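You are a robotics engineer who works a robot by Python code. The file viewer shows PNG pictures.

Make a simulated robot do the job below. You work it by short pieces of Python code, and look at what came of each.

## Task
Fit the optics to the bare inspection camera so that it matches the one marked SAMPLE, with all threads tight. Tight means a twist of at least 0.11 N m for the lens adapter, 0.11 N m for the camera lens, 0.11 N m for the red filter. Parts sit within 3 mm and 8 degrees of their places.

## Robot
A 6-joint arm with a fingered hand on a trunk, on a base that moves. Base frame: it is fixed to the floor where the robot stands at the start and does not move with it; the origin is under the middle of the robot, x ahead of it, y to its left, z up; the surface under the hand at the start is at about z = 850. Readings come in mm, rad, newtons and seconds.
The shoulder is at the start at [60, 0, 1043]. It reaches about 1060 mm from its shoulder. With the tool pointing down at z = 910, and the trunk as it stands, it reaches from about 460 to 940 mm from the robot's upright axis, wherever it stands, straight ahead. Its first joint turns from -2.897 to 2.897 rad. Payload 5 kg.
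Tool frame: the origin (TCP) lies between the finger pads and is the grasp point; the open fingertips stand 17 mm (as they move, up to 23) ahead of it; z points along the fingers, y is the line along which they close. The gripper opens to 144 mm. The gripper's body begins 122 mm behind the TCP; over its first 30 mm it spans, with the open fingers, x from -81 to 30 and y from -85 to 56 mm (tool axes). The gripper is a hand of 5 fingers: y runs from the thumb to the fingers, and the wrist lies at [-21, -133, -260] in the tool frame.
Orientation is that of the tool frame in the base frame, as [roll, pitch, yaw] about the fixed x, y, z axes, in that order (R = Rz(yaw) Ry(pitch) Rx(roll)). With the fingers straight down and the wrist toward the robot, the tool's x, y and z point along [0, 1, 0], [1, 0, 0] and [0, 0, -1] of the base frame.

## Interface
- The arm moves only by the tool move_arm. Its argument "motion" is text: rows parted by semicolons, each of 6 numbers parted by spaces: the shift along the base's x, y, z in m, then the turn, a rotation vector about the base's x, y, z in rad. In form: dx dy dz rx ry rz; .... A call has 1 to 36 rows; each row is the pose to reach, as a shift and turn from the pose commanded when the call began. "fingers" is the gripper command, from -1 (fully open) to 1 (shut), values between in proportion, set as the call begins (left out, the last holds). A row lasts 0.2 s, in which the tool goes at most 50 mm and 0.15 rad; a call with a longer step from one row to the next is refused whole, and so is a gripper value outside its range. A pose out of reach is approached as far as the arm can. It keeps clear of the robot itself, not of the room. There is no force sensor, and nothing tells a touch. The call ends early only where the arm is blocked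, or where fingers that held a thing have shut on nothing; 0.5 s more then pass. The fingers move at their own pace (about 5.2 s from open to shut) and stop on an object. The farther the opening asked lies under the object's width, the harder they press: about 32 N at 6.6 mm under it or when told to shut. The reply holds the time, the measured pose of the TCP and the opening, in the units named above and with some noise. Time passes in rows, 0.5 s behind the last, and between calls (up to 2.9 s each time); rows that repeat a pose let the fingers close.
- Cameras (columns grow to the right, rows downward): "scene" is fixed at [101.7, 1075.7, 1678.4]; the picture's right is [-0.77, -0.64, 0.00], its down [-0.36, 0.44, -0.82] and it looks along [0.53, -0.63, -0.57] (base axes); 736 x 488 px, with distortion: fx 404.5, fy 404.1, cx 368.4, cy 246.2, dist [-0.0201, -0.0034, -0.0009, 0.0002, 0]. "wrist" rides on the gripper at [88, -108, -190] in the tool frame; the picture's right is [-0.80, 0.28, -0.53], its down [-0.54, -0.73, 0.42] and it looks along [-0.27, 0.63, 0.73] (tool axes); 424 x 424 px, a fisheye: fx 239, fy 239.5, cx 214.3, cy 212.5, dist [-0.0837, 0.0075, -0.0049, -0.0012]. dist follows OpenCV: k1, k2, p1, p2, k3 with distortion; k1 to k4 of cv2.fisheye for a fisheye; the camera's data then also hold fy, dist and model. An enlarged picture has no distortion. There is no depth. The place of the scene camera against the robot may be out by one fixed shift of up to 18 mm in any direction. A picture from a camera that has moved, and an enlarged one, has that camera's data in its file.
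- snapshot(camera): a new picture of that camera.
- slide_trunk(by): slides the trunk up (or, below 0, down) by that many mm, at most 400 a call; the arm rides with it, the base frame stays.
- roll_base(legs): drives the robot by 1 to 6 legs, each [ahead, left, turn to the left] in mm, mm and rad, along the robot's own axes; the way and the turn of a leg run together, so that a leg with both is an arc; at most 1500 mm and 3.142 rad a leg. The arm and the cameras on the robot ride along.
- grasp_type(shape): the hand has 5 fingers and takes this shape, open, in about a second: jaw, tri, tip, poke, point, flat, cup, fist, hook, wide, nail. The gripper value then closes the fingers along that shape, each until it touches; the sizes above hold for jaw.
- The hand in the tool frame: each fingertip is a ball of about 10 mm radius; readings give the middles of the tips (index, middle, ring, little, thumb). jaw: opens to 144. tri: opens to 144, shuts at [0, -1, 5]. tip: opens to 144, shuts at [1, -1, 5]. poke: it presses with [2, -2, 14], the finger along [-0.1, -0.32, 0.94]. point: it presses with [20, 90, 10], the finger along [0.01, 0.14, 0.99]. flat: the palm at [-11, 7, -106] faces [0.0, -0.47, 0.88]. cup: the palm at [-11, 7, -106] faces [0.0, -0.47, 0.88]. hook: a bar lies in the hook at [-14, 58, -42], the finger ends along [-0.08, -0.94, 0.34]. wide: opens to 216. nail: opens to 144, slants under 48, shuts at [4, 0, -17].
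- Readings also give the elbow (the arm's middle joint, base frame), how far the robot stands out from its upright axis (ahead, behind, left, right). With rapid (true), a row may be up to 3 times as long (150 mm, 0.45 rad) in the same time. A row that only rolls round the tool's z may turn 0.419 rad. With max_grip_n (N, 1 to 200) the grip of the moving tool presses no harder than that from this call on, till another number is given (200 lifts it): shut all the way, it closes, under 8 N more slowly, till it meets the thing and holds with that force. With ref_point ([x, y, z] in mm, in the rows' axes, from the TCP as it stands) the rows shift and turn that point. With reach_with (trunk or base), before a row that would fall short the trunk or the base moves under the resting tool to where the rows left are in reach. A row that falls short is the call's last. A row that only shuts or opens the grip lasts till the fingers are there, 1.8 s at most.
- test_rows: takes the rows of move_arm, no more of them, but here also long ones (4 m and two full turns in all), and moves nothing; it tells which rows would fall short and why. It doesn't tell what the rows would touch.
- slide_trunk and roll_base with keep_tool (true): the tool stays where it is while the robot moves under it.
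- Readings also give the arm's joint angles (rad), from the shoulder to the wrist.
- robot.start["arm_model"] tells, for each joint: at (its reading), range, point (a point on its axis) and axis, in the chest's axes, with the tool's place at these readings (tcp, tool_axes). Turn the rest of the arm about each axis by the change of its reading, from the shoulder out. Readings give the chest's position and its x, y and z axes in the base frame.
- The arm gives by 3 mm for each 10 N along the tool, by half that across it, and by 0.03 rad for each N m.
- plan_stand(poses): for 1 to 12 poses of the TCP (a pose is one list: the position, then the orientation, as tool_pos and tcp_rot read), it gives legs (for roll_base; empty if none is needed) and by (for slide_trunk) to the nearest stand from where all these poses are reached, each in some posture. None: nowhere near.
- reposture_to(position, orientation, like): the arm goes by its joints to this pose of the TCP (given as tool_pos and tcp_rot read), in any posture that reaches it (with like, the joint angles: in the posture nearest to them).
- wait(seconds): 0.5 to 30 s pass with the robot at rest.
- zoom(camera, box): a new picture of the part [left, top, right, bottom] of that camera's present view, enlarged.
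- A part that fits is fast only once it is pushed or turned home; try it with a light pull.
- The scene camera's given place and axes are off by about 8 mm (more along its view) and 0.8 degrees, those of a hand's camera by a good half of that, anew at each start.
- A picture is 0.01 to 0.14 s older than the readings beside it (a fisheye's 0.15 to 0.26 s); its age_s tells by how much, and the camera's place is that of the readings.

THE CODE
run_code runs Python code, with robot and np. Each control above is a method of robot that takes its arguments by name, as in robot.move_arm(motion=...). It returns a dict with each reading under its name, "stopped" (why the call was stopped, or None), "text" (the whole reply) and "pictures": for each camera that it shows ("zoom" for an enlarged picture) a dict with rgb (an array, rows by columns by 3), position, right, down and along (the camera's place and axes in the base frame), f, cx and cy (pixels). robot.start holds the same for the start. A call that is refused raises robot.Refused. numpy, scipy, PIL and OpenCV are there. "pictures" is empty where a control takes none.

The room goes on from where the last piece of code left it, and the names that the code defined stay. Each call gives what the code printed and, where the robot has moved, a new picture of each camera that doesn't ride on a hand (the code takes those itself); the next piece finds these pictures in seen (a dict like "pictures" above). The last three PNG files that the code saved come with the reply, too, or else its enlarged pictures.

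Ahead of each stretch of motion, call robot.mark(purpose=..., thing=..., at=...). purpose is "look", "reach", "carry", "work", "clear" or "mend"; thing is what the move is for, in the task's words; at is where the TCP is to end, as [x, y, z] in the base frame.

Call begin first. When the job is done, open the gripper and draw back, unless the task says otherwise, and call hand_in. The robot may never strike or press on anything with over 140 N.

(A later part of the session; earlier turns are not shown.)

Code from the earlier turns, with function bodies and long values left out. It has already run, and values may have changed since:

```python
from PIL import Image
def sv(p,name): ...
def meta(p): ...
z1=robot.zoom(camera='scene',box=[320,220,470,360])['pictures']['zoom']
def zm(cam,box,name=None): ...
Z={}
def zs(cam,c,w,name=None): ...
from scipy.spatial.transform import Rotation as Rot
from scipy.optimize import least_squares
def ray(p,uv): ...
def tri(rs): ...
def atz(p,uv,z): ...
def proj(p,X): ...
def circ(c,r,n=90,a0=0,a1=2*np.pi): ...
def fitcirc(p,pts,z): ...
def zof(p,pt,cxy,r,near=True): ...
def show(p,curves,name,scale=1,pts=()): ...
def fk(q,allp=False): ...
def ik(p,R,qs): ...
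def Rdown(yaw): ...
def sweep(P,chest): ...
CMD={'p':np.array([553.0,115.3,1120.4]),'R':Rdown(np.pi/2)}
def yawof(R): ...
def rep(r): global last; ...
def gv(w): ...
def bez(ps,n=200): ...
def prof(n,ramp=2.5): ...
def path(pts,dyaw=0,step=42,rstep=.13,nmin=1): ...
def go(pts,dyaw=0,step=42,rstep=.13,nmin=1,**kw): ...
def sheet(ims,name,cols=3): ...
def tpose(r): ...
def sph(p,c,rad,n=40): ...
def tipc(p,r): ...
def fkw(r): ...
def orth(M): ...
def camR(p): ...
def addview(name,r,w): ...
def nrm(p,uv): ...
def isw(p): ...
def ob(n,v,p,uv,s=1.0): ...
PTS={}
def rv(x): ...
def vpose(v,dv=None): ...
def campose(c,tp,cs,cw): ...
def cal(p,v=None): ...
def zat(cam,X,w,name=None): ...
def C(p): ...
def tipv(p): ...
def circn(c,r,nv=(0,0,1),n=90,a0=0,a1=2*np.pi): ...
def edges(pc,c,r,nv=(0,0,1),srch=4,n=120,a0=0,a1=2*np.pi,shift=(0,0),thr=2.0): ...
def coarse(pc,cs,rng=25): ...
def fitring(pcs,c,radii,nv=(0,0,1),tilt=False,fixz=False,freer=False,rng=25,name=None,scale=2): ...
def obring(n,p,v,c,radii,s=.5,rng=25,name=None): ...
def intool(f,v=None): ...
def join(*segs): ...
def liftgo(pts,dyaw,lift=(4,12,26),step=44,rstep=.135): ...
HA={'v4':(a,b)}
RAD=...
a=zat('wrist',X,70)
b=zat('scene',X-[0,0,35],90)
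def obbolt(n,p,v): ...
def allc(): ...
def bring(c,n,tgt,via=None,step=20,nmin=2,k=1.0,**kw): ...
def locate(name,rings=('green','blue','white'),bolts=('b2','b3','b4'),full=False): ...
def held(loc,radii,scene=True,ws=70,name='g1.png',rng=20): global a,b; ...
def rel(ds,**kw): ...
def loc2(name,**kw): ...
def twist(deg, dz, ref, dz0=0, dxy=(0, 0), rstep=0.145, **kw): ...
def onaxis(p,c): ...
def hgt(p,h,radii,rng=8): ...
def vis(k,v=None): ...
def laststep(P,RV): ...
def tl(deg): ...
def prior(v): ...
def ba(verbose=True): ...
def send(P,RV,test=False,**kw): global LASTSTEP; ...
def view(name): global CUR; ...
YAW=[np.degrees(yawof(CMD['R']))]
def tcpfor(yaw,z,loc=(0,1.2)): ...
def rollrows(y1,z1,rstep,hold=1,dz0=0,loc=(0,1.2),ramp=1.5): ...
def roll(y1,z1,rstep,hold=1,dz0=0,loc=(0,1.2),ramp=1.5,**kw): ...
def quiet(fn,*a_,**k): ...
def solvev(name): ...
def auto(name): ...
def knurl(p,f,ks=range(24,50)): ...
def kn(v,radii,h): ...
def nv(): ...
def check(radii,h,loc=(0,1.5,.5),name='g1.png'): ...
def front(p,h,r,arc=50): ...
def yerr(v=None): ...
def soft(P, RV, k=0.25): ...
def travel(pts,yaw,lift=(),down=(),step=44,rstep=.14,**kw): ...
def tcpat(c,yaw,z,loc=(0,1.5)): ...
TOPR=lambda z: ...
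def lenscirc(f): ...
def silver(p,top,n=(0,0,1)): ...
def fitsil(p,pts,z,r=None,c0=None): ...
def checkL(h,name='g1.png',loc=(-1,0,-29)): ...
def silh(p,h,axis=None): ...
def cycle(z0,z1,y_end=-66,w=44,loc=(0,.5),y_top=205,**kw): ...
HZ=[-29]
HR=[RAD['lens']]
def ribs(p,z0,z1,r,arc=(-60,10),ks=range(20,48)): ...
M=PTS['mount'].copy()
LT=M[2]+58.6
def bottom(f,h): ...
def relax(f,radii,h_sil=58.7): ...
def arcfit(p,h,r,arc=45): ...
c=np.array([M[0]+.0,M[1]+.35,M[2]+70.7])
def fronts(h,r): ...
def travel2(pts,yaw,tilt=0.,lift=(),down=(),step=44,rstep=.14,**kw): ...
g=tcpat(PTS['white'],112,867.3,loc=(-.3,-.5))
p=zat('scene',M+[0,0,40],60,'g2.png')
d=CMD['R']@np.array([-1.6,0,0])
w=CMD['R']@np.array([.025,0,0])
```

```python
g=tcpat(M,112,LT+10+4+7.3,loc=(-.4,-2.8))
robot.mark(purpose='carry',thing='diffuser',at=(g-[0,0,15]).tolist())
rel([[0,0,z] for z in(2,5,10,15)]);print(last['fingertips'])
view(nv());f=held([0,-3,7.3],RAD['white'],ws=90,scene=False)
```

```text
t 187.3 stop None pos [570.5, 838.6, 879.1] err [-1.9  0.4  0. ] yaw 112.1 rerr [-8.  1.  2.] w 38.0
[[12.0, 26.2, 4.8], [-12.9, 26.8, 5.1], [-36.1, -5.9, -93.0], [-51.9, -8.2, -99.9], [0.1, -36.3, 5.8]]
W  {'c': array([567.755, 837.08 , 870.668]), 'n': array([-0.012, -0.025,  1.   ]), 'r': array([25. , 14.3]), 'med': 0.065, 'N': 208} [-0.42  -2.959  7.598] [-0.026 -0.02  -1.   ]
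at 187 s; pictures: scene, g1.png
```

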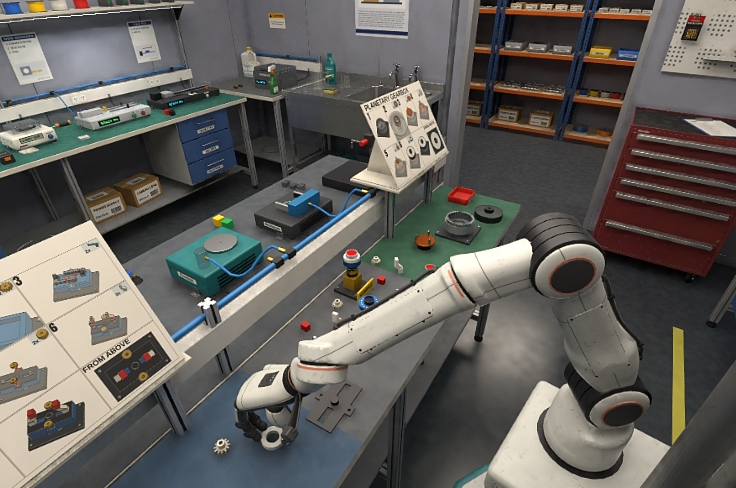

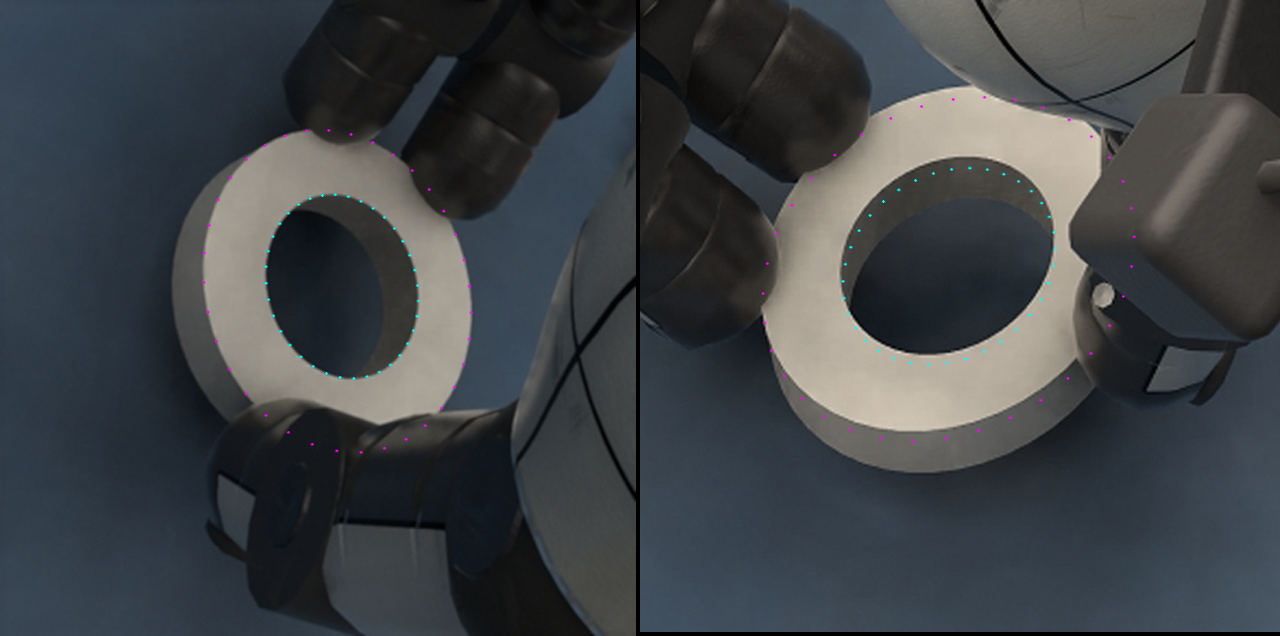

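```python
g=tcpat(M,112,LT+10+5+7.6,loc=(-.4,-2.9))
travel2([CMD['p']+[0,-25,150],g+[0,25,35],g+[0,0,10]],112,0,down=(5,8.8,9.8,10))
LAND=['green','red','samp','gear'];TOPR=lambda z:(18.5 if z<955 else 28) if z<1000 else -10
auto(nv());f=held([-.4,-3,7.6],RAD['white'],ws=90);relax(f,RAD['white']);print([arcfit(p,58.9,11.25) for p in HA[CUR]],last['fingertips'])
```

```text
t 191.0 stop None pos [615.8, 460.3, 1002.4] err [-1.8  0.   1. ] yaw 112.0 rerr [-4.  4.  0.] w 39.4
{'b1': 0.2, 'b2': 0.4, 'b3': 0.9, 'green': 0.4} dv [ 0.4 -0.5  0.6 -0.4 -0.1  0.1] tool [ 616.32  458.72 1003.11] -cmd [-1.25 -1.55  1.72]
W  {'c': array([614.166, 457.013, 995.559]), 'n': array([ 0.004, -0.018,  1.   ]), 'r': array([25. , 14.3]), 'med': 0.065, 'N': 212} [-0.762 -2.594  7.563] [-0.02  -0.008 -1.   ]
WS {'c': array([614.587, 456.769, 994.692]), 'n': array([-0.001, -0.022,  1.   ]), 'r': array([25. , 14.3]), 'med': 0.105, 'N': 429} [-1.145 -2.29   8.429] [-0.022 -0.015 -1.   ]
(74.01, -0.52) [ 0.005 -0.024  1.   ] [25.211 14.321] silver None
(73.23, -0.05) [ 0.005 -0.025  1.   ] [25.106 14.31 ] silver (58.84, 0.1, 69, 0.051)
[((59.25, -0.08), 100), ((59.21, 0.12), 100)] [[12.0, 26.2, 4.8], [-12.9, 26.8, 5.1], [-36.1, -5.9, -93.0], [-52.6, -8.6, -99.4], [0.2, -35.8, 4.4]]
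at 191 s; pictures: scene, g1.png
```

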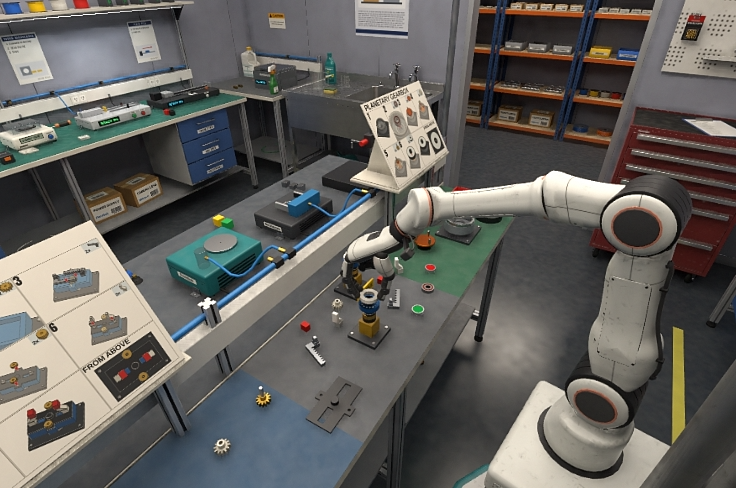

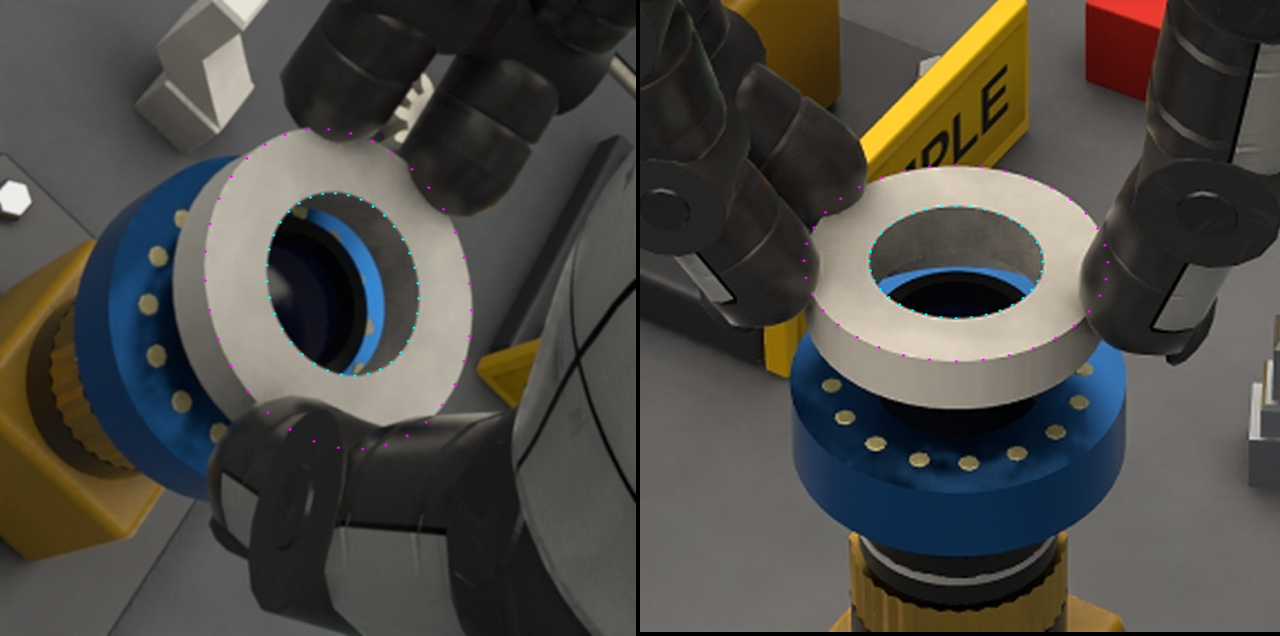

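```python
c=M+[.3,-.6,72.7]
bring(c,[.003,-.012,1],M+[0,-.1,66.6],step=1.8,nmin=6)
auto(nv());f=held([-.6,-2.6,7.6],RAD['white'],ws=90);relax(f,RAD['white']);print([arcfit(p,58.9,11.25) for p in HA[CUR]],last['fingertips'])
```

```text
t 192.4 stop None pos [614.6, 460.3, 996.6] err [-2.6 -0.6  1.3] yaw 112.1 rerr [1. 3. 1.] w 39.4
{'b1': 0.4, 'b2': 0.4, 'b3': 0.2, 'green': 1.0} dv [ 0.  -0.   0.8 -0.   0.2  0. ] tool [615.18 459.86 997.99] -cmd [-2.06 -1.    2.71]
W  {'c': array([613.155, 458.102, 990.277]), 'n': array([ 0.   , -0.009,  1.   ]), 'r': array([25. , 14.3]), 'med': 0.065, 'N': 211} [-0.798 -2.512  7.726] [-0.018 -0.007 -1.   ]
WS {'c': array([613.154, 458.038, 990.143]), 'n': array([-0.004, -0.01 ,  1.   ]), 'r': array([25. , 14.3]), 'med': 0.066, 'N': 428} [-0.856 -2.536  7.861] [-0.018 -0.012 -1.   ]
(66.87, 0.15) [ 0.001 -0.013  1.   ] [25.102 14.273] silver None
(67.09, -0.29) [-0.003 -0.01   1.   ] [25.031 14.273] silver (58.6, 0.17, 69, 0.041)
[((59.26, -0.05), 100), ((59.03, 0.2), 100)] [[12.0, 26.2, 4.8], [-12.9, 26.8, 5.1], [-36.1, -5.9, -93.0], [-52.6, -8.6, -99.4], [0.2, -35.8, 4.4]]
at 192 s; pictures: scene, g1.png
```

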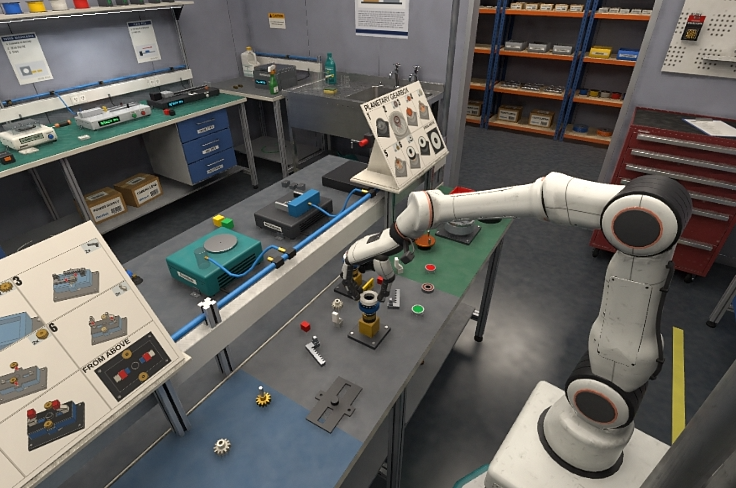

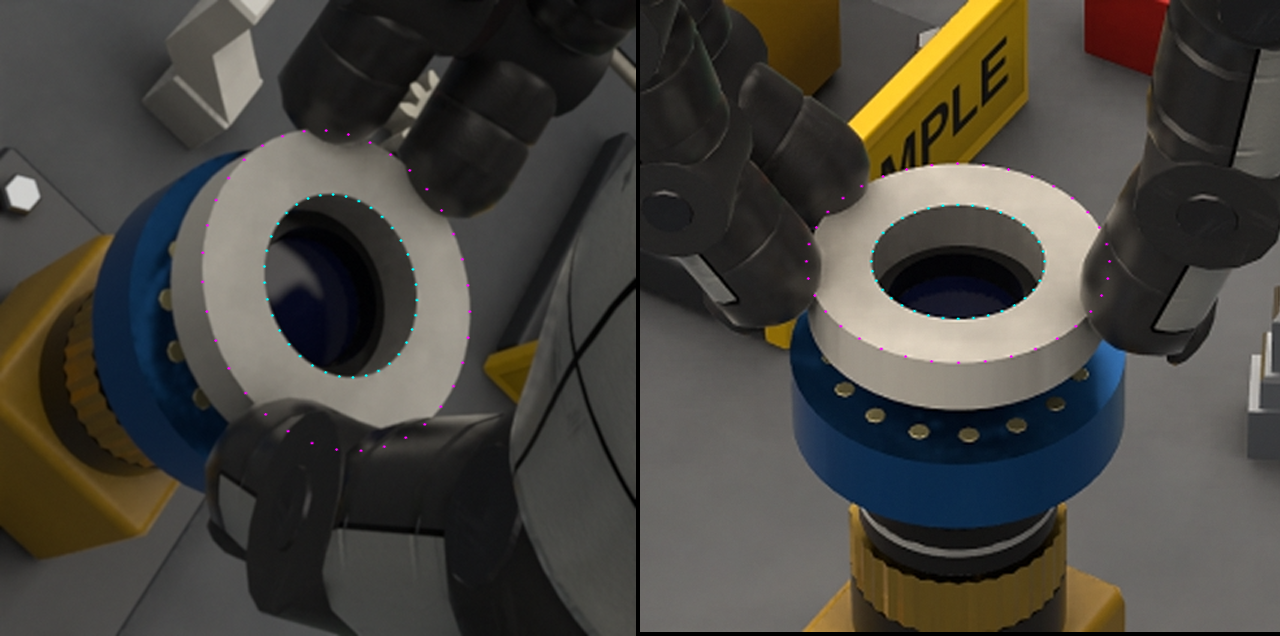

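```python
rel([[.6,-.3,z] for z in(-.7,-2.5,-5,-7.3,-8.9,-9.7,-9.9)])
auto(nv());f=held([-.6,-2.6,7.6],RAD['white'],ws=90);print(front(b,58.2,25.),front(b,47.9,28.))
R_=PTS['red'];p=cal(Z['lens']);show(p,[circn(R_-[0,0,d],r,n=40) for d,r in[(0,18.3),(9,18.3),(11.3,18),(14.8,11)]],None)
Image.fromarray(show(p,[circn(R_-[0,0,d],r,n=40) for d,r in[(0,18.3),(9,18.3),(11.3,18),(14.8,11)]],None,4)[1200:1800,450:1150]).save('g2.png')
```

```text
t 193.8 stop None pos [616.0, 460.1, 989.0] err [-1.8 -0.5  3.6] yaw 112.1 rerr [1. 3. 1.] w 39.5
{'b1': 0.2, 'b2': 0.4, 'b3': 0.4, 'green': 0.4} dv [ 0.3 -0.3  0.4 -0.2 -0.1 -0.2] tool [616.09 459.21 988.32] -cmd [-1.75 -1.35  2.94]
W  {'c': array([613.826, 457.503, 980.968]), 'n': array([-0.001, -0.013,  1.   ]), 'r': array([25. , 14.3]), 'med': 0.06, 'N': 211} [-0.655 -2.718  7.365] [-0.022 -0.009 -1.   ]
WS {'c': array([614.389, 457.262, 979.959]), 'n': array([-0.011, -0.001,  1.   ]), 'r': array([25. , 14.3]), 'med': 0.118, 'N': 431} [-1.079 -2.284  8.377] [-0.007 -0.014 -1.   ]
57.95 47.91
at 194 s; pictures: scene, g1.png, g2.png
```

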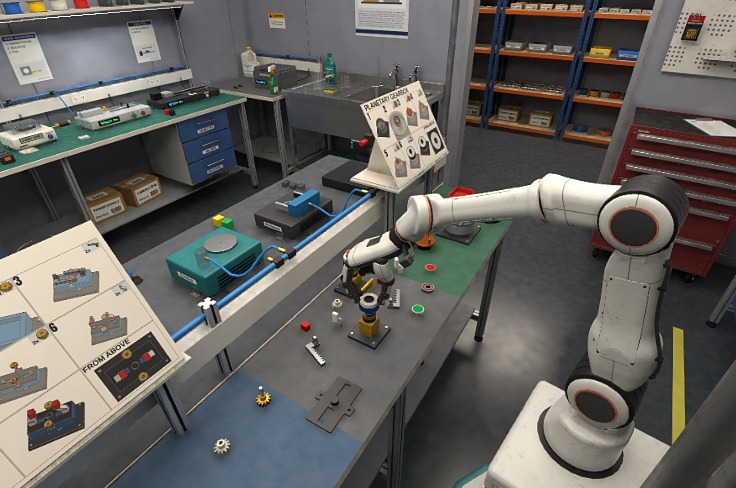

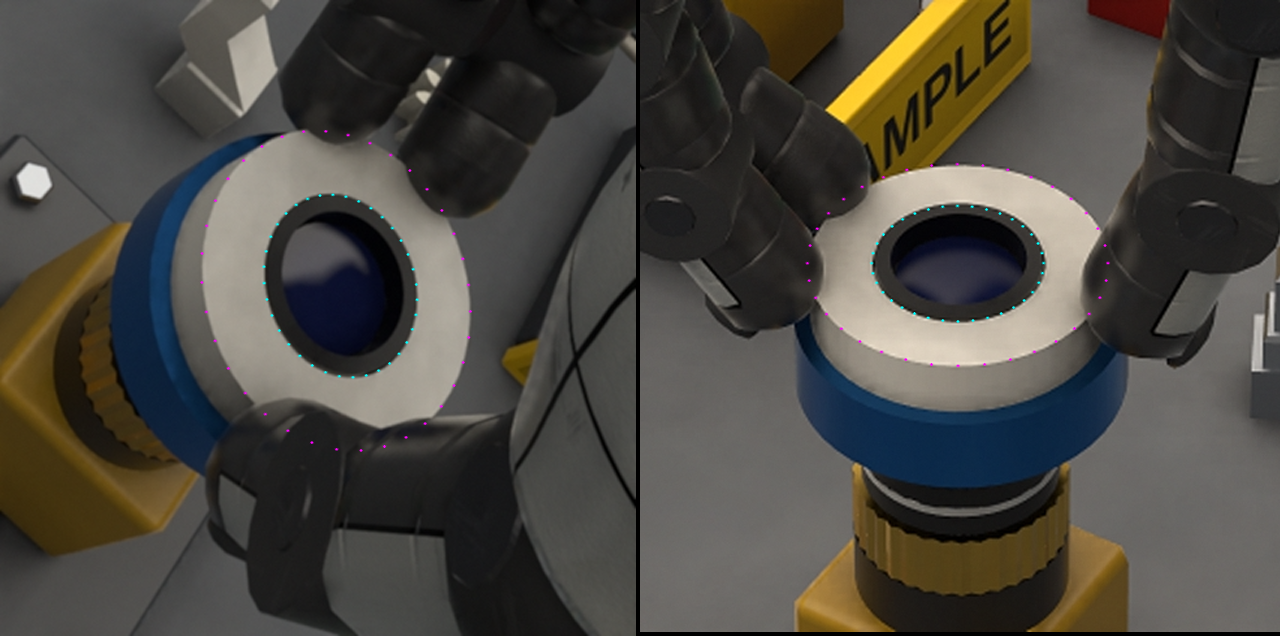

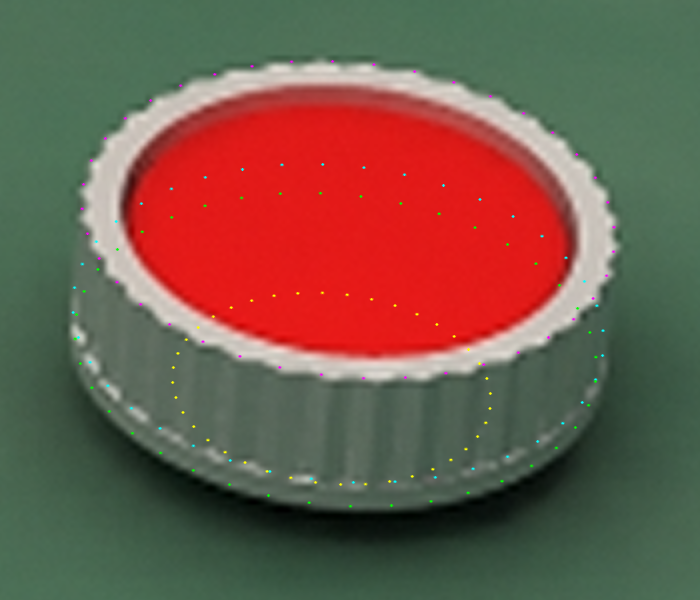

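```python
print('jaw',atz(cal(z1),(381,183),851))
g=tcpat(PTS['red'],98,869.3,loc=(-.3,.3))
robot.mark(purpose='reach',thing='red filter',at=g.tolist())
travel2([CMD['p']+[0,-20,50],g+[0,25,140],g+[0,0,28]],98,0,lift=(.2,.5,2,9,20),down=(13,22,26.5,27.8,28),fingers=gv(56))
view(nv());print(vpose(CUR)[0]-CMD['p'],last['fingertips'])
f=held([0,0,3.5],RAD['red'],ws=90)
p=zat('scene',M+[0,0,50],60,'g2.png');print('blue',front(p,48,28.),'white',hgt(p,58,[25.]),'lens',hgt(p,58.9,[11.25],rng=3))
```

```text
jaw [715.842 178.259 851.   ]
t 199.8 stop None pos [641.8, 101.8, 867.3] err [-0.6 -0.6  0.3] yaw 97.9 rerr [-2.  4. -2.] w 55.6
[-2.284 -0.909  0.622] [[13.9, 38.0, 6.2], [-12.7, 37.7, 6.1], [-35.2, -10.3, -79.1], [-51.0, -12.9, -88.0], [-0.4, -39.8, 3.7]]
W  {'c': array([640.991, 101.758, 864.889]), 'n': array([0.001, 0.001, 1.   ]), 'r': array([18.3 , 15.65]), 'med': 0.065, 'N': 236} [0.189 0.896 2.728] [ 0.    -0.004 -1.   ]
WS {'c': array([639.844, 102.689, 867.1  ]), 'n': array([ 0.018, -0.006,  1.   ]), 'r': array([18.3 , 15.65]), 'med': 0.185, 'N': 473} [ 1.266 -0.127  0.522] [-0.009  0.011 -1.   ]
blue 47.91 white ((57.77, -0.03), 0.078, 120) lens ((59.08, 0.03), 0.062, 120)
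at 200 s; pictures: scene, g1.png, g2.png
```

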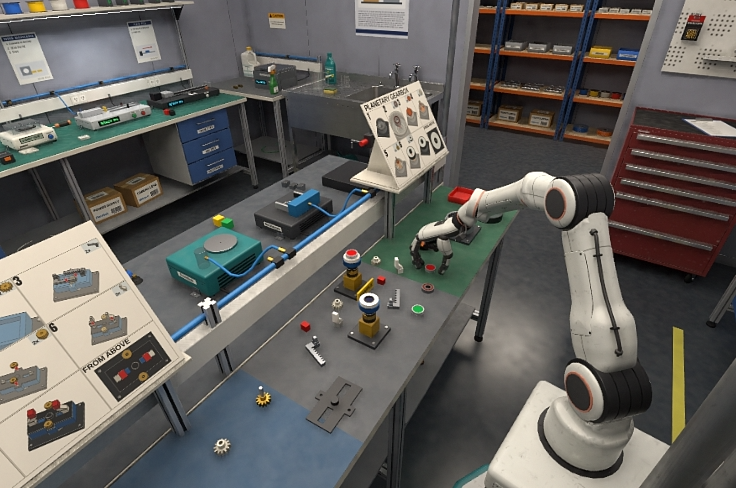

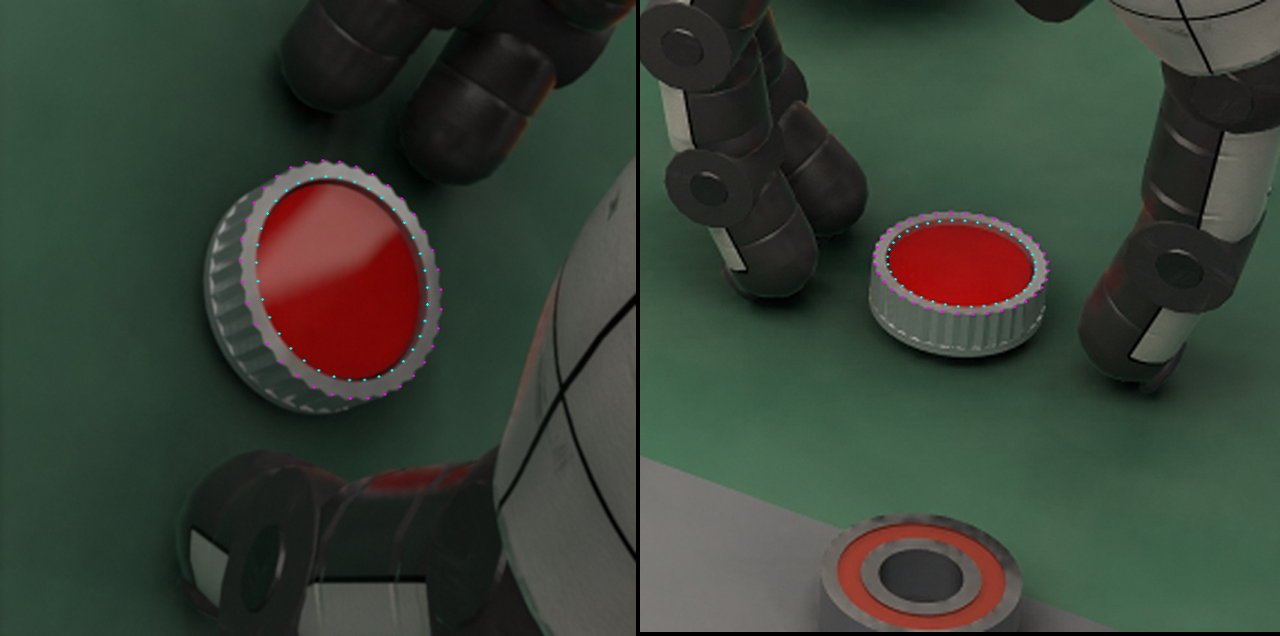

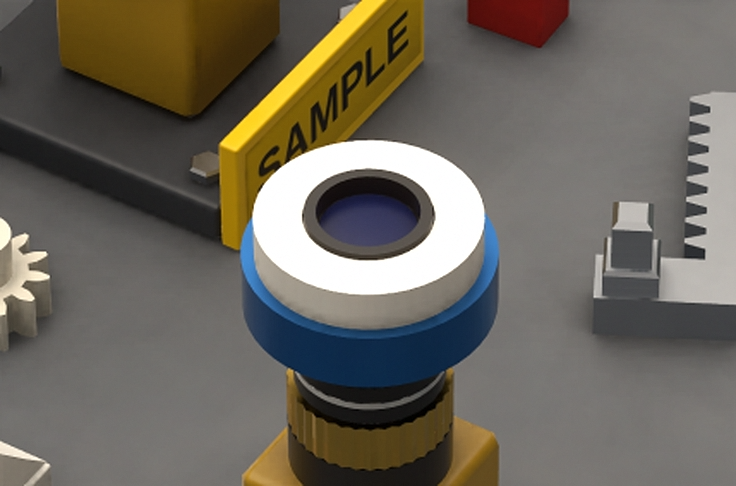

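```python
pr0=a
rel([[0,0,1.2]]*6,fingers=1,max_grip_n=12);print(last['fingertips'])
view(nv());f=held([0,0,3.5],RAD['red'],ws=70,scene=False);pr1=a;fr1=f;print(fitring([C(b)],PTS['red'],RAD['red'],fixz=True))
```

```text
t 201.5 stop None pos [640.5, 101.2, 868.3] err [-1.9 -1.2  0.1] yaw 97.9 rerr [-2.  4. -2.] w 25.5
[[12.9, 21.4, 6.5], [-13.1, 23.5, 4.3], [-35.4, -10.2, -83.3], [-50.9, -10.8, -91.9], [0.5, -26.9, 5.0]]
W  {'c': array([640.321,  99.498, 865.034]), 'n': array([0.009, 0.029, 1.   ]), 'r': array([18.3 , 15.65]), 'med': 0.054, 'N': 199} [-1.517 -0.127  3.548] [ 0.028  0.009 -1.   ]
{'c': array([640.975, 100.103, 865.701]), 'n': array([0., 0., 1.]), 'r': array([18.3 , 15.65]), 'med': 0.25, 'N': 192}
at 201 s; pictures: scene, g1.png
```

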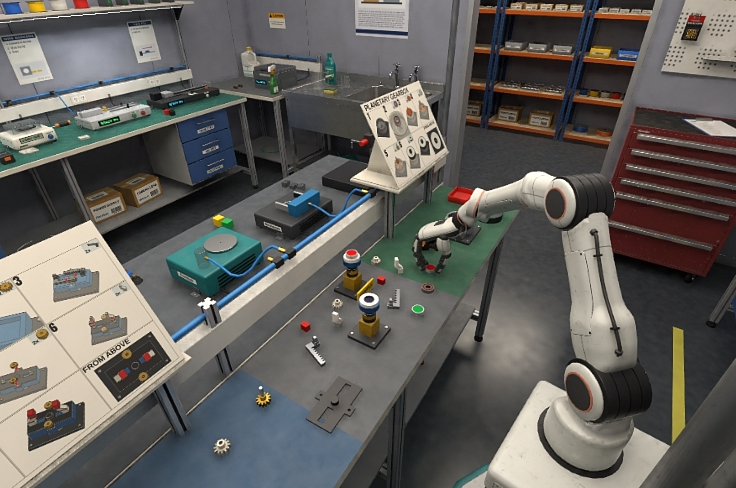

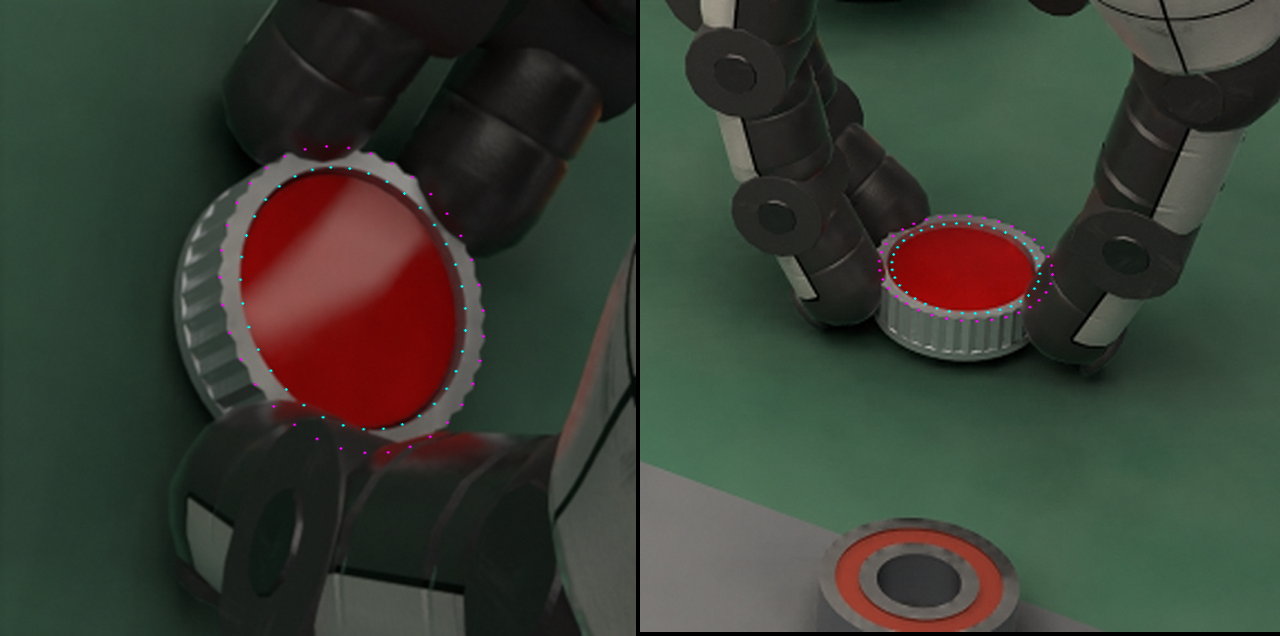

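```python
OFF=np.array([-1.4,-.7,2.2])
g=tcpat(M,202,M[2]+59+14.8+4.5+3.5,loc=(-1.3,0))
robot.mark(purpose='carry',thing='red filter',at=(g-[0,0,6]).tolist())
travel2([CMD['p']+[0,10,175],g+[0,-20,50],g+[0,0,12]],202,0,lift=(3,10,22),down=(6,10.5,11.8,12))
LAND=['green','samp','gear']
auto(nv());f=held([-1.4,0,3.5],RAD['red'],ws=80,scene=False);print(last['fingertips'])
print('bottom-axis',bottom(f,14.8)-M-[0,0,59])
def frontfit(p,h,r,a1=-45,a2=45):
    pc=C(p);a0=np.arctan2(*(pc['position']-M)[1::-1])
    e=edges(pc,M+[0,0,h],r,srch=5,n=100,a0=a0+np.radians(a1),a1=a0+np.radians(a2));X=np.array([atz(pc,q,M[2]+h) for q in e])[:,:2]
    s=least_squares(lambda x:np.linalg.norm(X-x,axis=1)-r,M[:2],loss='cauchy',f_scale=.1);return (s.x-M[:2]).round(2),len(X)
print('white',frontfit(a,57.9,25,-70,20),'blue',frontfit(a,47.9,28,-70,20))
```

```text
t 206.4 stop None pos [612.5, 457.2, 1003.3] err [-1.4 -0.7  1.2] yaw -158.1 rerr [-4. -3. -1.] w 25.2
{'b2': 0.7, 'b3': 0.5, 'b4': 0.5, 'green': 0.3, 'gear': 0.5} dv [ 1.3  0.7  0.7  0.4 -0.4 -0.3] tool [ 613.16  458.12 1003.74] -cmd [-0.76  0.19  1.65]
W  {'c': array([614.836, 458.9  , 999.98 ]), 'n': array([-0.02 , -0.004,  1.   ]), 'r': array([18.3 , 15.65]), 'med': 0.059, 'N': 195} [-1.836  0.112  3.765] [ 0.017  0.001 -1.   ]
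[[12.3, 20.4, 5.7], [-13.1, 23.5, 4.3], [-35.7, -6.9, -92.9], [-52.1, -7.8, -99.8], [0.5, -26.9, 5.0]]
bottom-axis [1.401 1.249 3.694]
white (array([-0.25,  0.46]), 99) blue (array([-0.24,  0.21]), 98)
at 206 s; pictures: scene, g1.png
```

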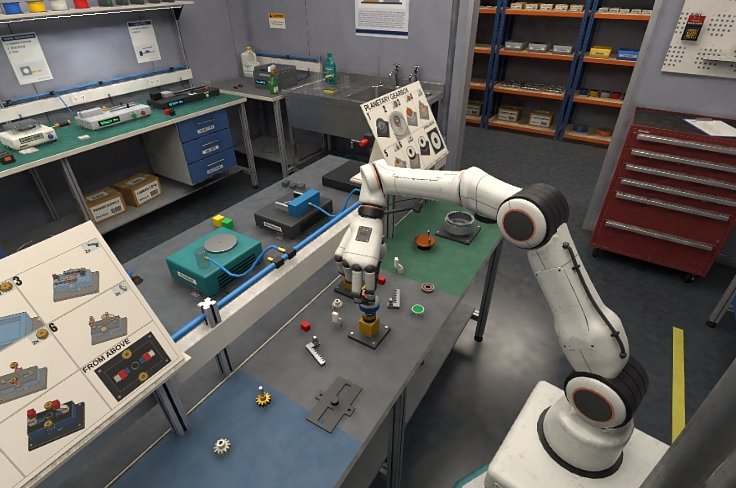

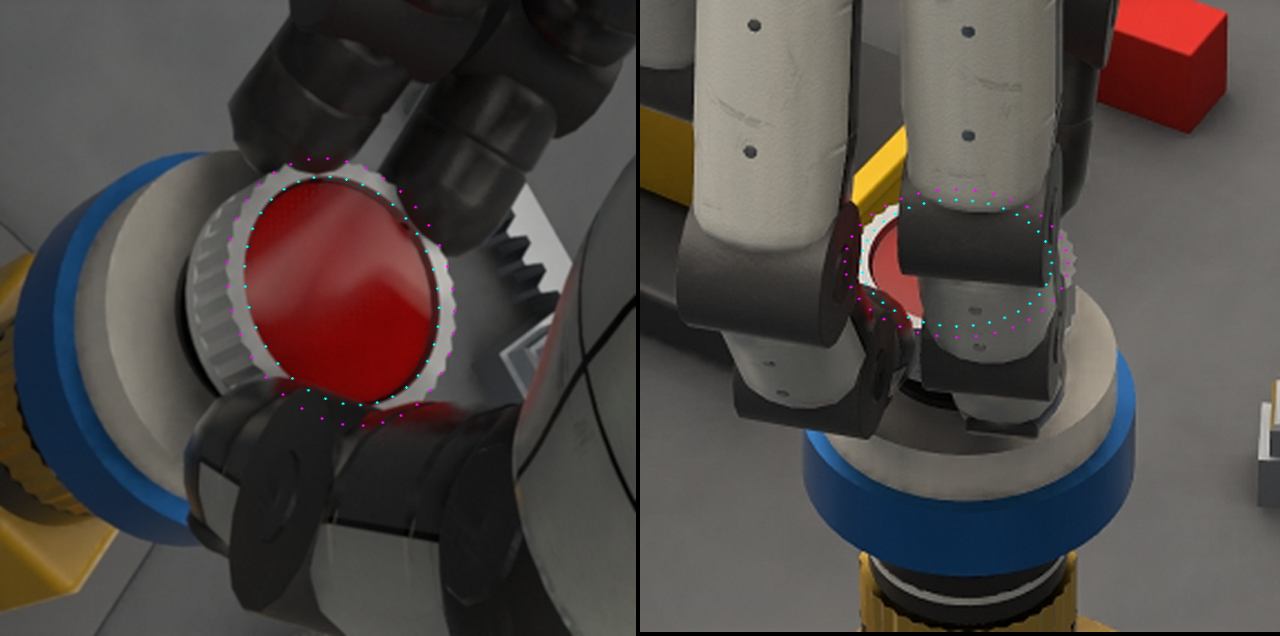

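```python
pc=C(b);a0=np.arctan2(*(pc['position']-M)[1::-1]);c=f['c']-1.3*np.array([.77,.64,0])
for it in range(2):
    E=[(15.6,edges(pc,c,15.6,f['n'],srch=4,n=80,a0=a0-np.radians(125),a1=a0-np.radians(35))),(18.3,edges(pc,c,18.3,f['n'],srch=4,n=40,a0=a0+np.radians(80),a1=a0+np.radians(115))),(18.3,edges(pc,c,18.3,f['n'],srch=4,n=40,a0=a0-np.radians(135),a1=a0-np.radians(100)))]
    nn=f['n']
    def res(x):
        cc=np.r_[x,c[2]];o=[]
        for r,e in E:
            for q in e:
                O,d=ray(pc,q);X=O+d*((cc-O)@nn)/(d@nn);o.append(np.linalg.norm(X-cc)-r)
        return np.array(o)
    s=least_squares(res,c[:2],loss='cauchy',f_scale=.15);c=np.r_[s.x,c[2]]
print(c-M,onaxis(pc,c),np.median(np.abs(s.fun)),'wrist',onaxis(C(a),f['c']))
def rr(p,c): o=np.array(p['position']);return o,(c-o)/np.linalg.norm(c-o)
X,e=tri([rr(pc,c),rr(C(a),f['c'])]);print(X-M,e,intool({'c':X,'n':f['n']}))
print('rings scene',frontfit(b,57.9,25,-40,80),frontfit(b,47.9,28,-50,80),silh(b,58.7))
print('lens rim wrist',frontfit(a,57.9,14.3,-35,35))
show(pc,[circn(c,r,f['n'],60) for r in RAD['red']],'g1.png',2);
```

```text
[ 0.316  0.264 77.491] (77.49, 0.41) 0.10234008245081938 wrist (79.51, -0.64)
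[ 0.538  0.615 77.934] [0.5, 0.5] (array([-1.095, -0.208,  3.322]), array([ 0.017,  0.001, -1.   ]))
rings scene (array([-0.05,  0.25]), 94) (array([-0.06,  0.06]), 87) (58.61, 0.17, 70, 0.045)
lens rim wrist (array([-0.31,  0.6 ]), 100)
at 206 s; pictures: g1.png
```

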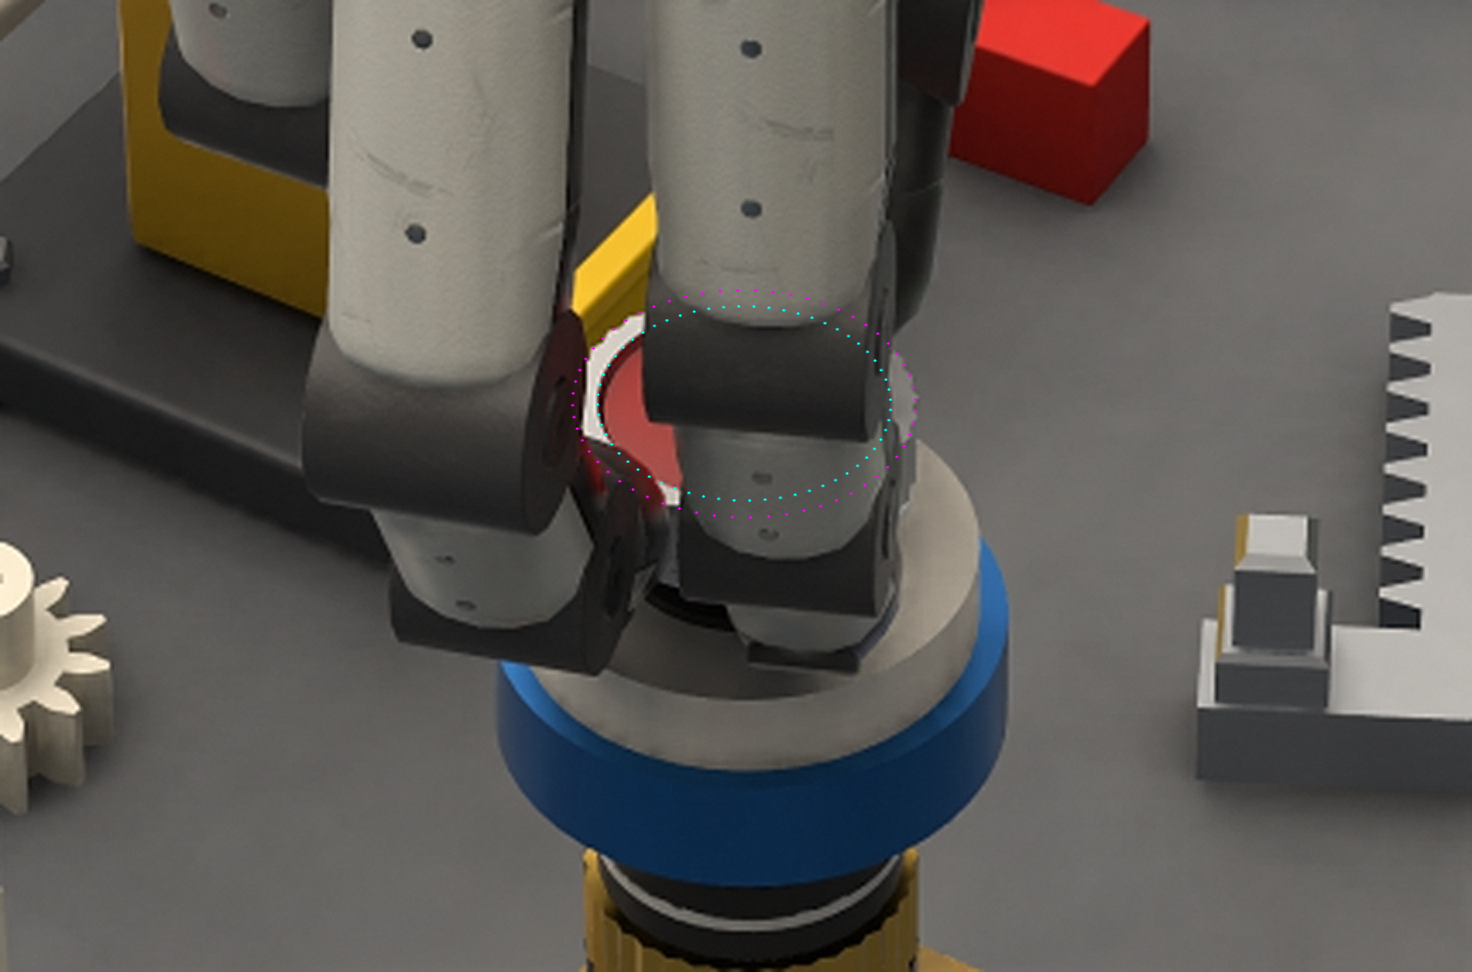

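```python
bring(M+[.6,.3,78.0],[-.012,-.002,1],M+[0,0,71.5],step=1.8,nmin=6)
auto(nv());f=held([-1.4,0,3.5],RAD['red'],ws=80,scene=False);print(last['fingertips'],f['c']-M,onaxis(C(a),f['c']),knurl(a,f))
print('white',frontfit(a,57.9,25,-70,20),'blue',frontfit(a,47.9,28,-70,20))
```

```text
t 208.1 stop None pos [612.1, 457.3, 998.1] err [-1.3 -0.3  2.5] yaw -158.0 rerr [-5. -9. -0.] w 25.3
{'b2': 0.4, 'b3': 0.4, 'b4': 0.3, 'green': 0.0, 'gear': 0.6} dv [ 1.   0.2  0.1  0.2 -0.4 -0.3] tool [612.31 457.26 998.19] -cmd [-1.05 -0.37  2.59]
W  {'c': array([613.858, 457.951, 994.784]), 'n': array([-0.002,  0.002,  1.   ]), 'r': array([18.3 , 15.65]), 'med': 0.056, 'N': 197} [-1.719  0.081  3.399] [ 0.007 -0.002 -1.   ]
[[12.3, 20.4, 5.7], [-13.1, 23.5, 4.3], [-35.7, -6.9, -92.9], [-52.1, -7.8, -99.8], [0.5, -26.9, 5.0]] [ 0.13   0.24  72.295] (72.66, -0.04) {'k': 36, 'amp': np.float64(0.16), 'world': np.float64(2.91), 'tool': np.float64(0.99)}
white (array([-0.31,  0.51]), 90) blue (array([-0.28,  0.25]), 97)
at 208 s; pictures: scene, g1.png
```

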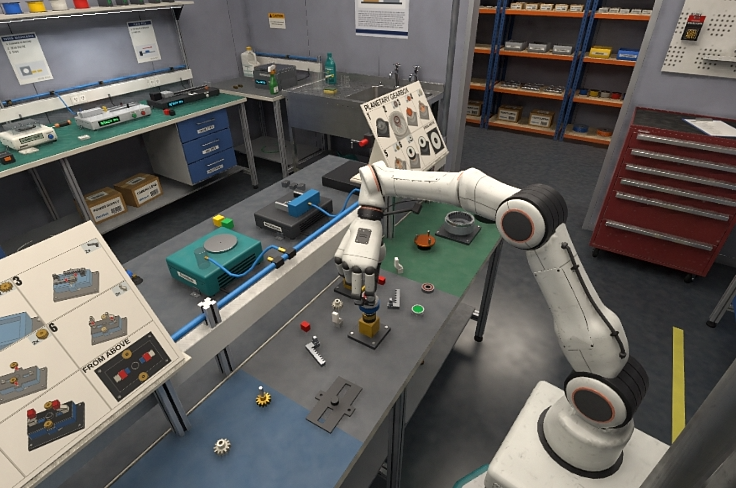

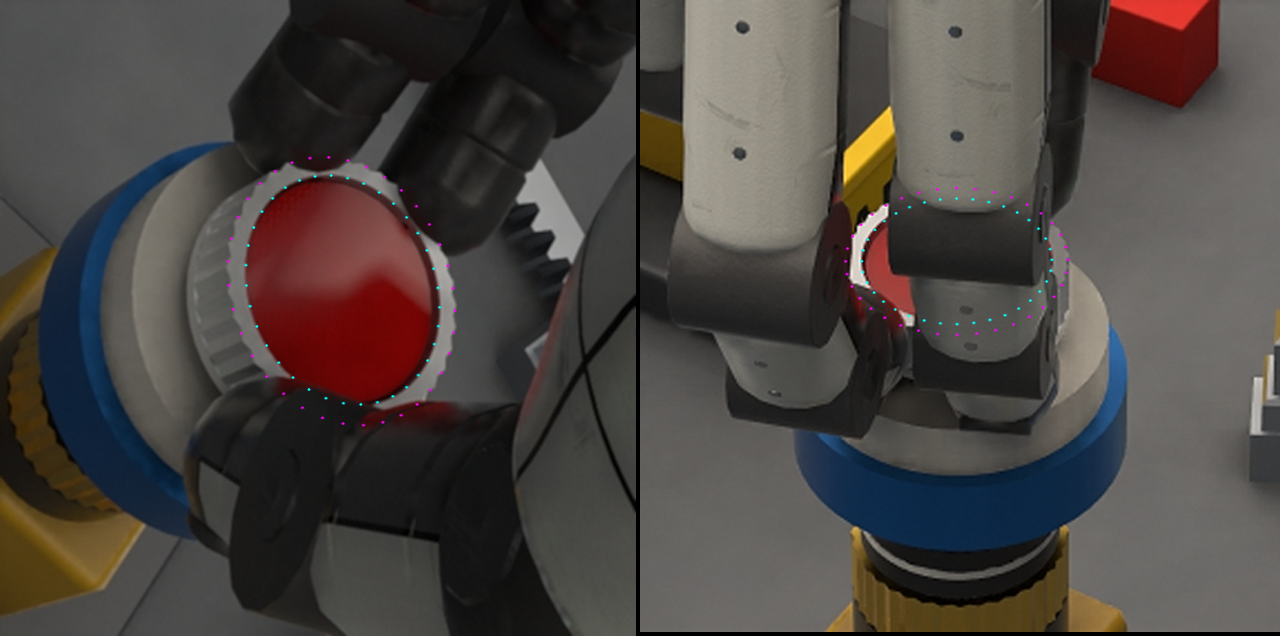

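```python
OFF=np.array([-1.4,-.9,1.7])
robot.mark(purpose='work',thing='red filter',at=[614,458,997])
z=CMD['p'][2]+OFF[2]
t=roll(-68,z-.9,.147,hold=0,dz0=-.4,loc=(-1.5,0),test=True);print(t[:300]);assert t.startswith('every')
roll(-68,z-.9,.147,hold=0,dz0=-.4,loc=(-1.5,0));print(last['joint angles'])
def checkF(h,name='g1.png',loc=(-.5,.5,4)):
    auto(nv());f=held(loc,RAD['red'],ws=80,scene=False,name=name);print(hgt(a,h,RAD['red']),knurl(a,f,[36]),[last['fingertips'][i] for i in(0,1,4)],'yerr',yerr(),'white',frontfit(a,57.9,25,-70,20));return f
f=checkF(71.8)
print('sample',fronts(70,18.3),fronts(58.7,18.0))
```

```text
every row is in reach
fingertips at the last pose, as now bent (base frame): [[600.0, 438.0, 990.0], [589.0, 460.0, 991.0], [608.0, 492.0, 1089.0], [602.0, 508.0, 1096.0], [640.0, 467.0, 992.0]]
t 215.2 stop None pos [615.5, 457.3, 996.7] err [-0.2  0.1  2. ] yaw -68.0 rerr [-3. -6.  1.] w 27.0
[-0.159, 0.728, 0.0, 0.991, -1.396, 2.803, 1.651]
{'b1': 0.2, 'b3': 0.4, 'b4': 0.3, 'green': 0.4, 'gear': 0.2} dv [-0.2 -0.   0.4 -0.2  0.2 -1.3] tool [613.87 456.6  997.14] -cmd [-1.82 -0.62  2.44]
W  {'c': array([613.321, 457.618, 994.315]), 'n': array([-0.001, -0.005,  1.   ]), 'r': array([18.3 , 15.65]), 'med': 0.06, 'N': 176} [-1.164  0.133  2.82 ] [ 0.01 -0.   -1.  ]
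((72.31, 0.21), 0.061, 176) {'k': 36, 'amp': np.float64(0.13), 'world': np.float64(1.95), 'tool': np.float64(0.0)} [[14.3, 21.4, 5.9], [-13.1, 23.5, 4.3], [1.3, -27.2, 3.6]] yerr [-3.8 -5.  -0.9] white (array([-0.2 ,  0.35]), 92)
sample 69.96 58.51
at 215 s; pictures: scene, g1.png
```

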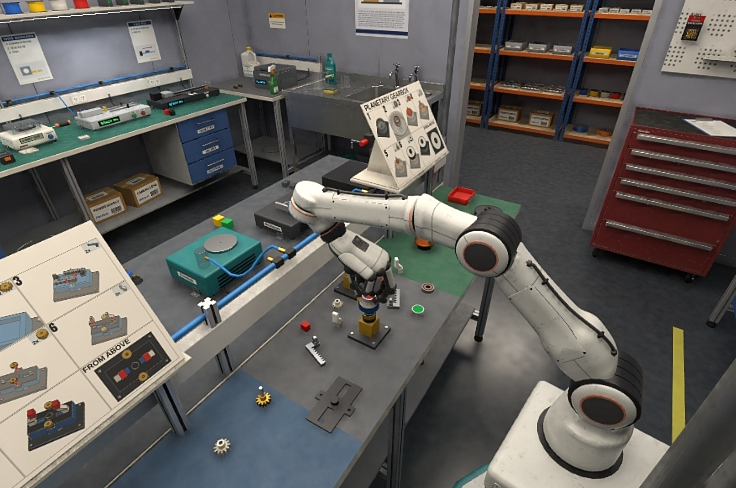

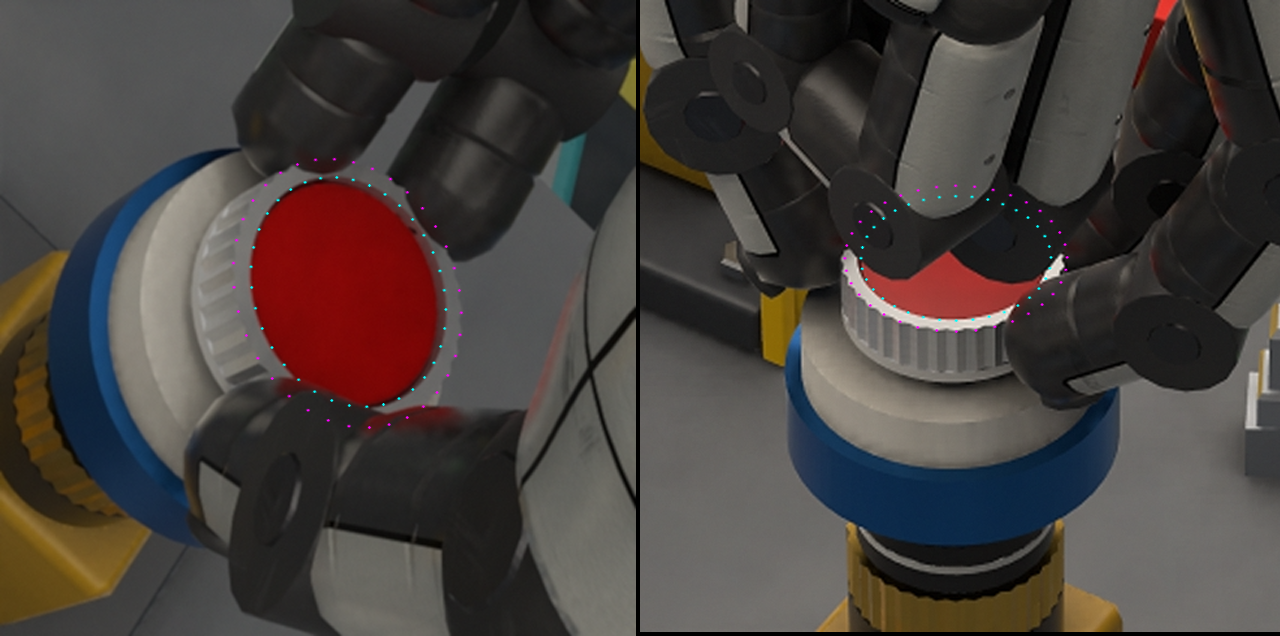

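```python
def fh(p,h,axis=None):
    pc=C(p);A=M if axis is None else np.r_[axis[:2],M[2]];a0=np.arctan2(*(pc['position']-A)[1::-1])
    for it in range(2):
        e=edges(pc,A+[0,0,h],15.6,srch=4,n=200,a0=a0-np.radians(30),a1=a0+np.radians(25))
        z=np.array([zof(pc,q,A,15.6) for q in e])-A[2];z=z[np.abs(z-np.median(z))<.5];h=z.mean()
    return round(float(h),2)
print('sample',fh(Z['samp'],70,PTS['samp']),'now',fh(b,72))
HZ[0]=3.5;HR[0]=RAD['red']
cycle(998.0,997.4,y_end=-62,w=46,loc=(0,1.2),y_top=206,max_grip_n=12)
f=checkF(71.3);print('now',fh(b,71.4))
```

```text
sample 69.94 now 71.94
t 223.5 stop None pos [614.8, 456.7, 997.7] err [-0.9 -0.8  1.4] yaw -154.0 rerr [ 1. -7.  1.] w 45.3
{'b2': 0.4, 'b3': 0.5, 'b4': 0.4, 'green': 0.3, 'gear': 0.1} dv [ 0.4  0.4 -0.   0.1 -0.2 -7.7] tool [614.75 457.16 997.56] -cmd [-0.9  -0.37  1.26]
W  {'c': array([614.125, 457.878, 994.162]), 'n': array([0.   , 0.001, 1.   ]), 'r': array([18.3 , 15.65]), 'med': 0.06, 'N': 238} [0.278 0.929 3.394] [-0.007 -0.001 -1.   ]
t 231.7 stop None pos [615.7, 459.5, 995.7] err [-0.5  0.3  0. ] yaw -62.2 rerr [ 3. -0. -4.] w 26.9
{'b1': 1.0, 'b3': 0.9, 'b4': 0.4, 'green': 0.7, 'gear': 0.6} dv [-0.3 -0.1  0.2  0.3  0.   0.1] tool [614.37 458.9  996.47] -cmd [-1.81 -0.28  0.77]
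W  {'c': array([613.491, 458.319, 993.211]), 'n': array([0.003, 0.002, 1.   ]), 'r': array([18.3 , 15.65]), 'med': 0.058, 'N': 187} [0.108 1.057 3.259] [-0.002 -0.005 -1.   ]
((71.21, -0.55), 0.059, 185) {'k': 36, 'amp': np.float64(0.12), 'world': np.float64(4.78), 'tool': np.float64(7.01)} [[12.7, 21.7, 5.7], [-13.3, 23.2, 5.1], [0.2, -26.5, 4.4]] yerr [ 2.9 -0.9 -3.9] white (array([0.05, 1.05]), 95)
now 71.42
at 232 s; pictures: scene, g0.png, g1.png
```

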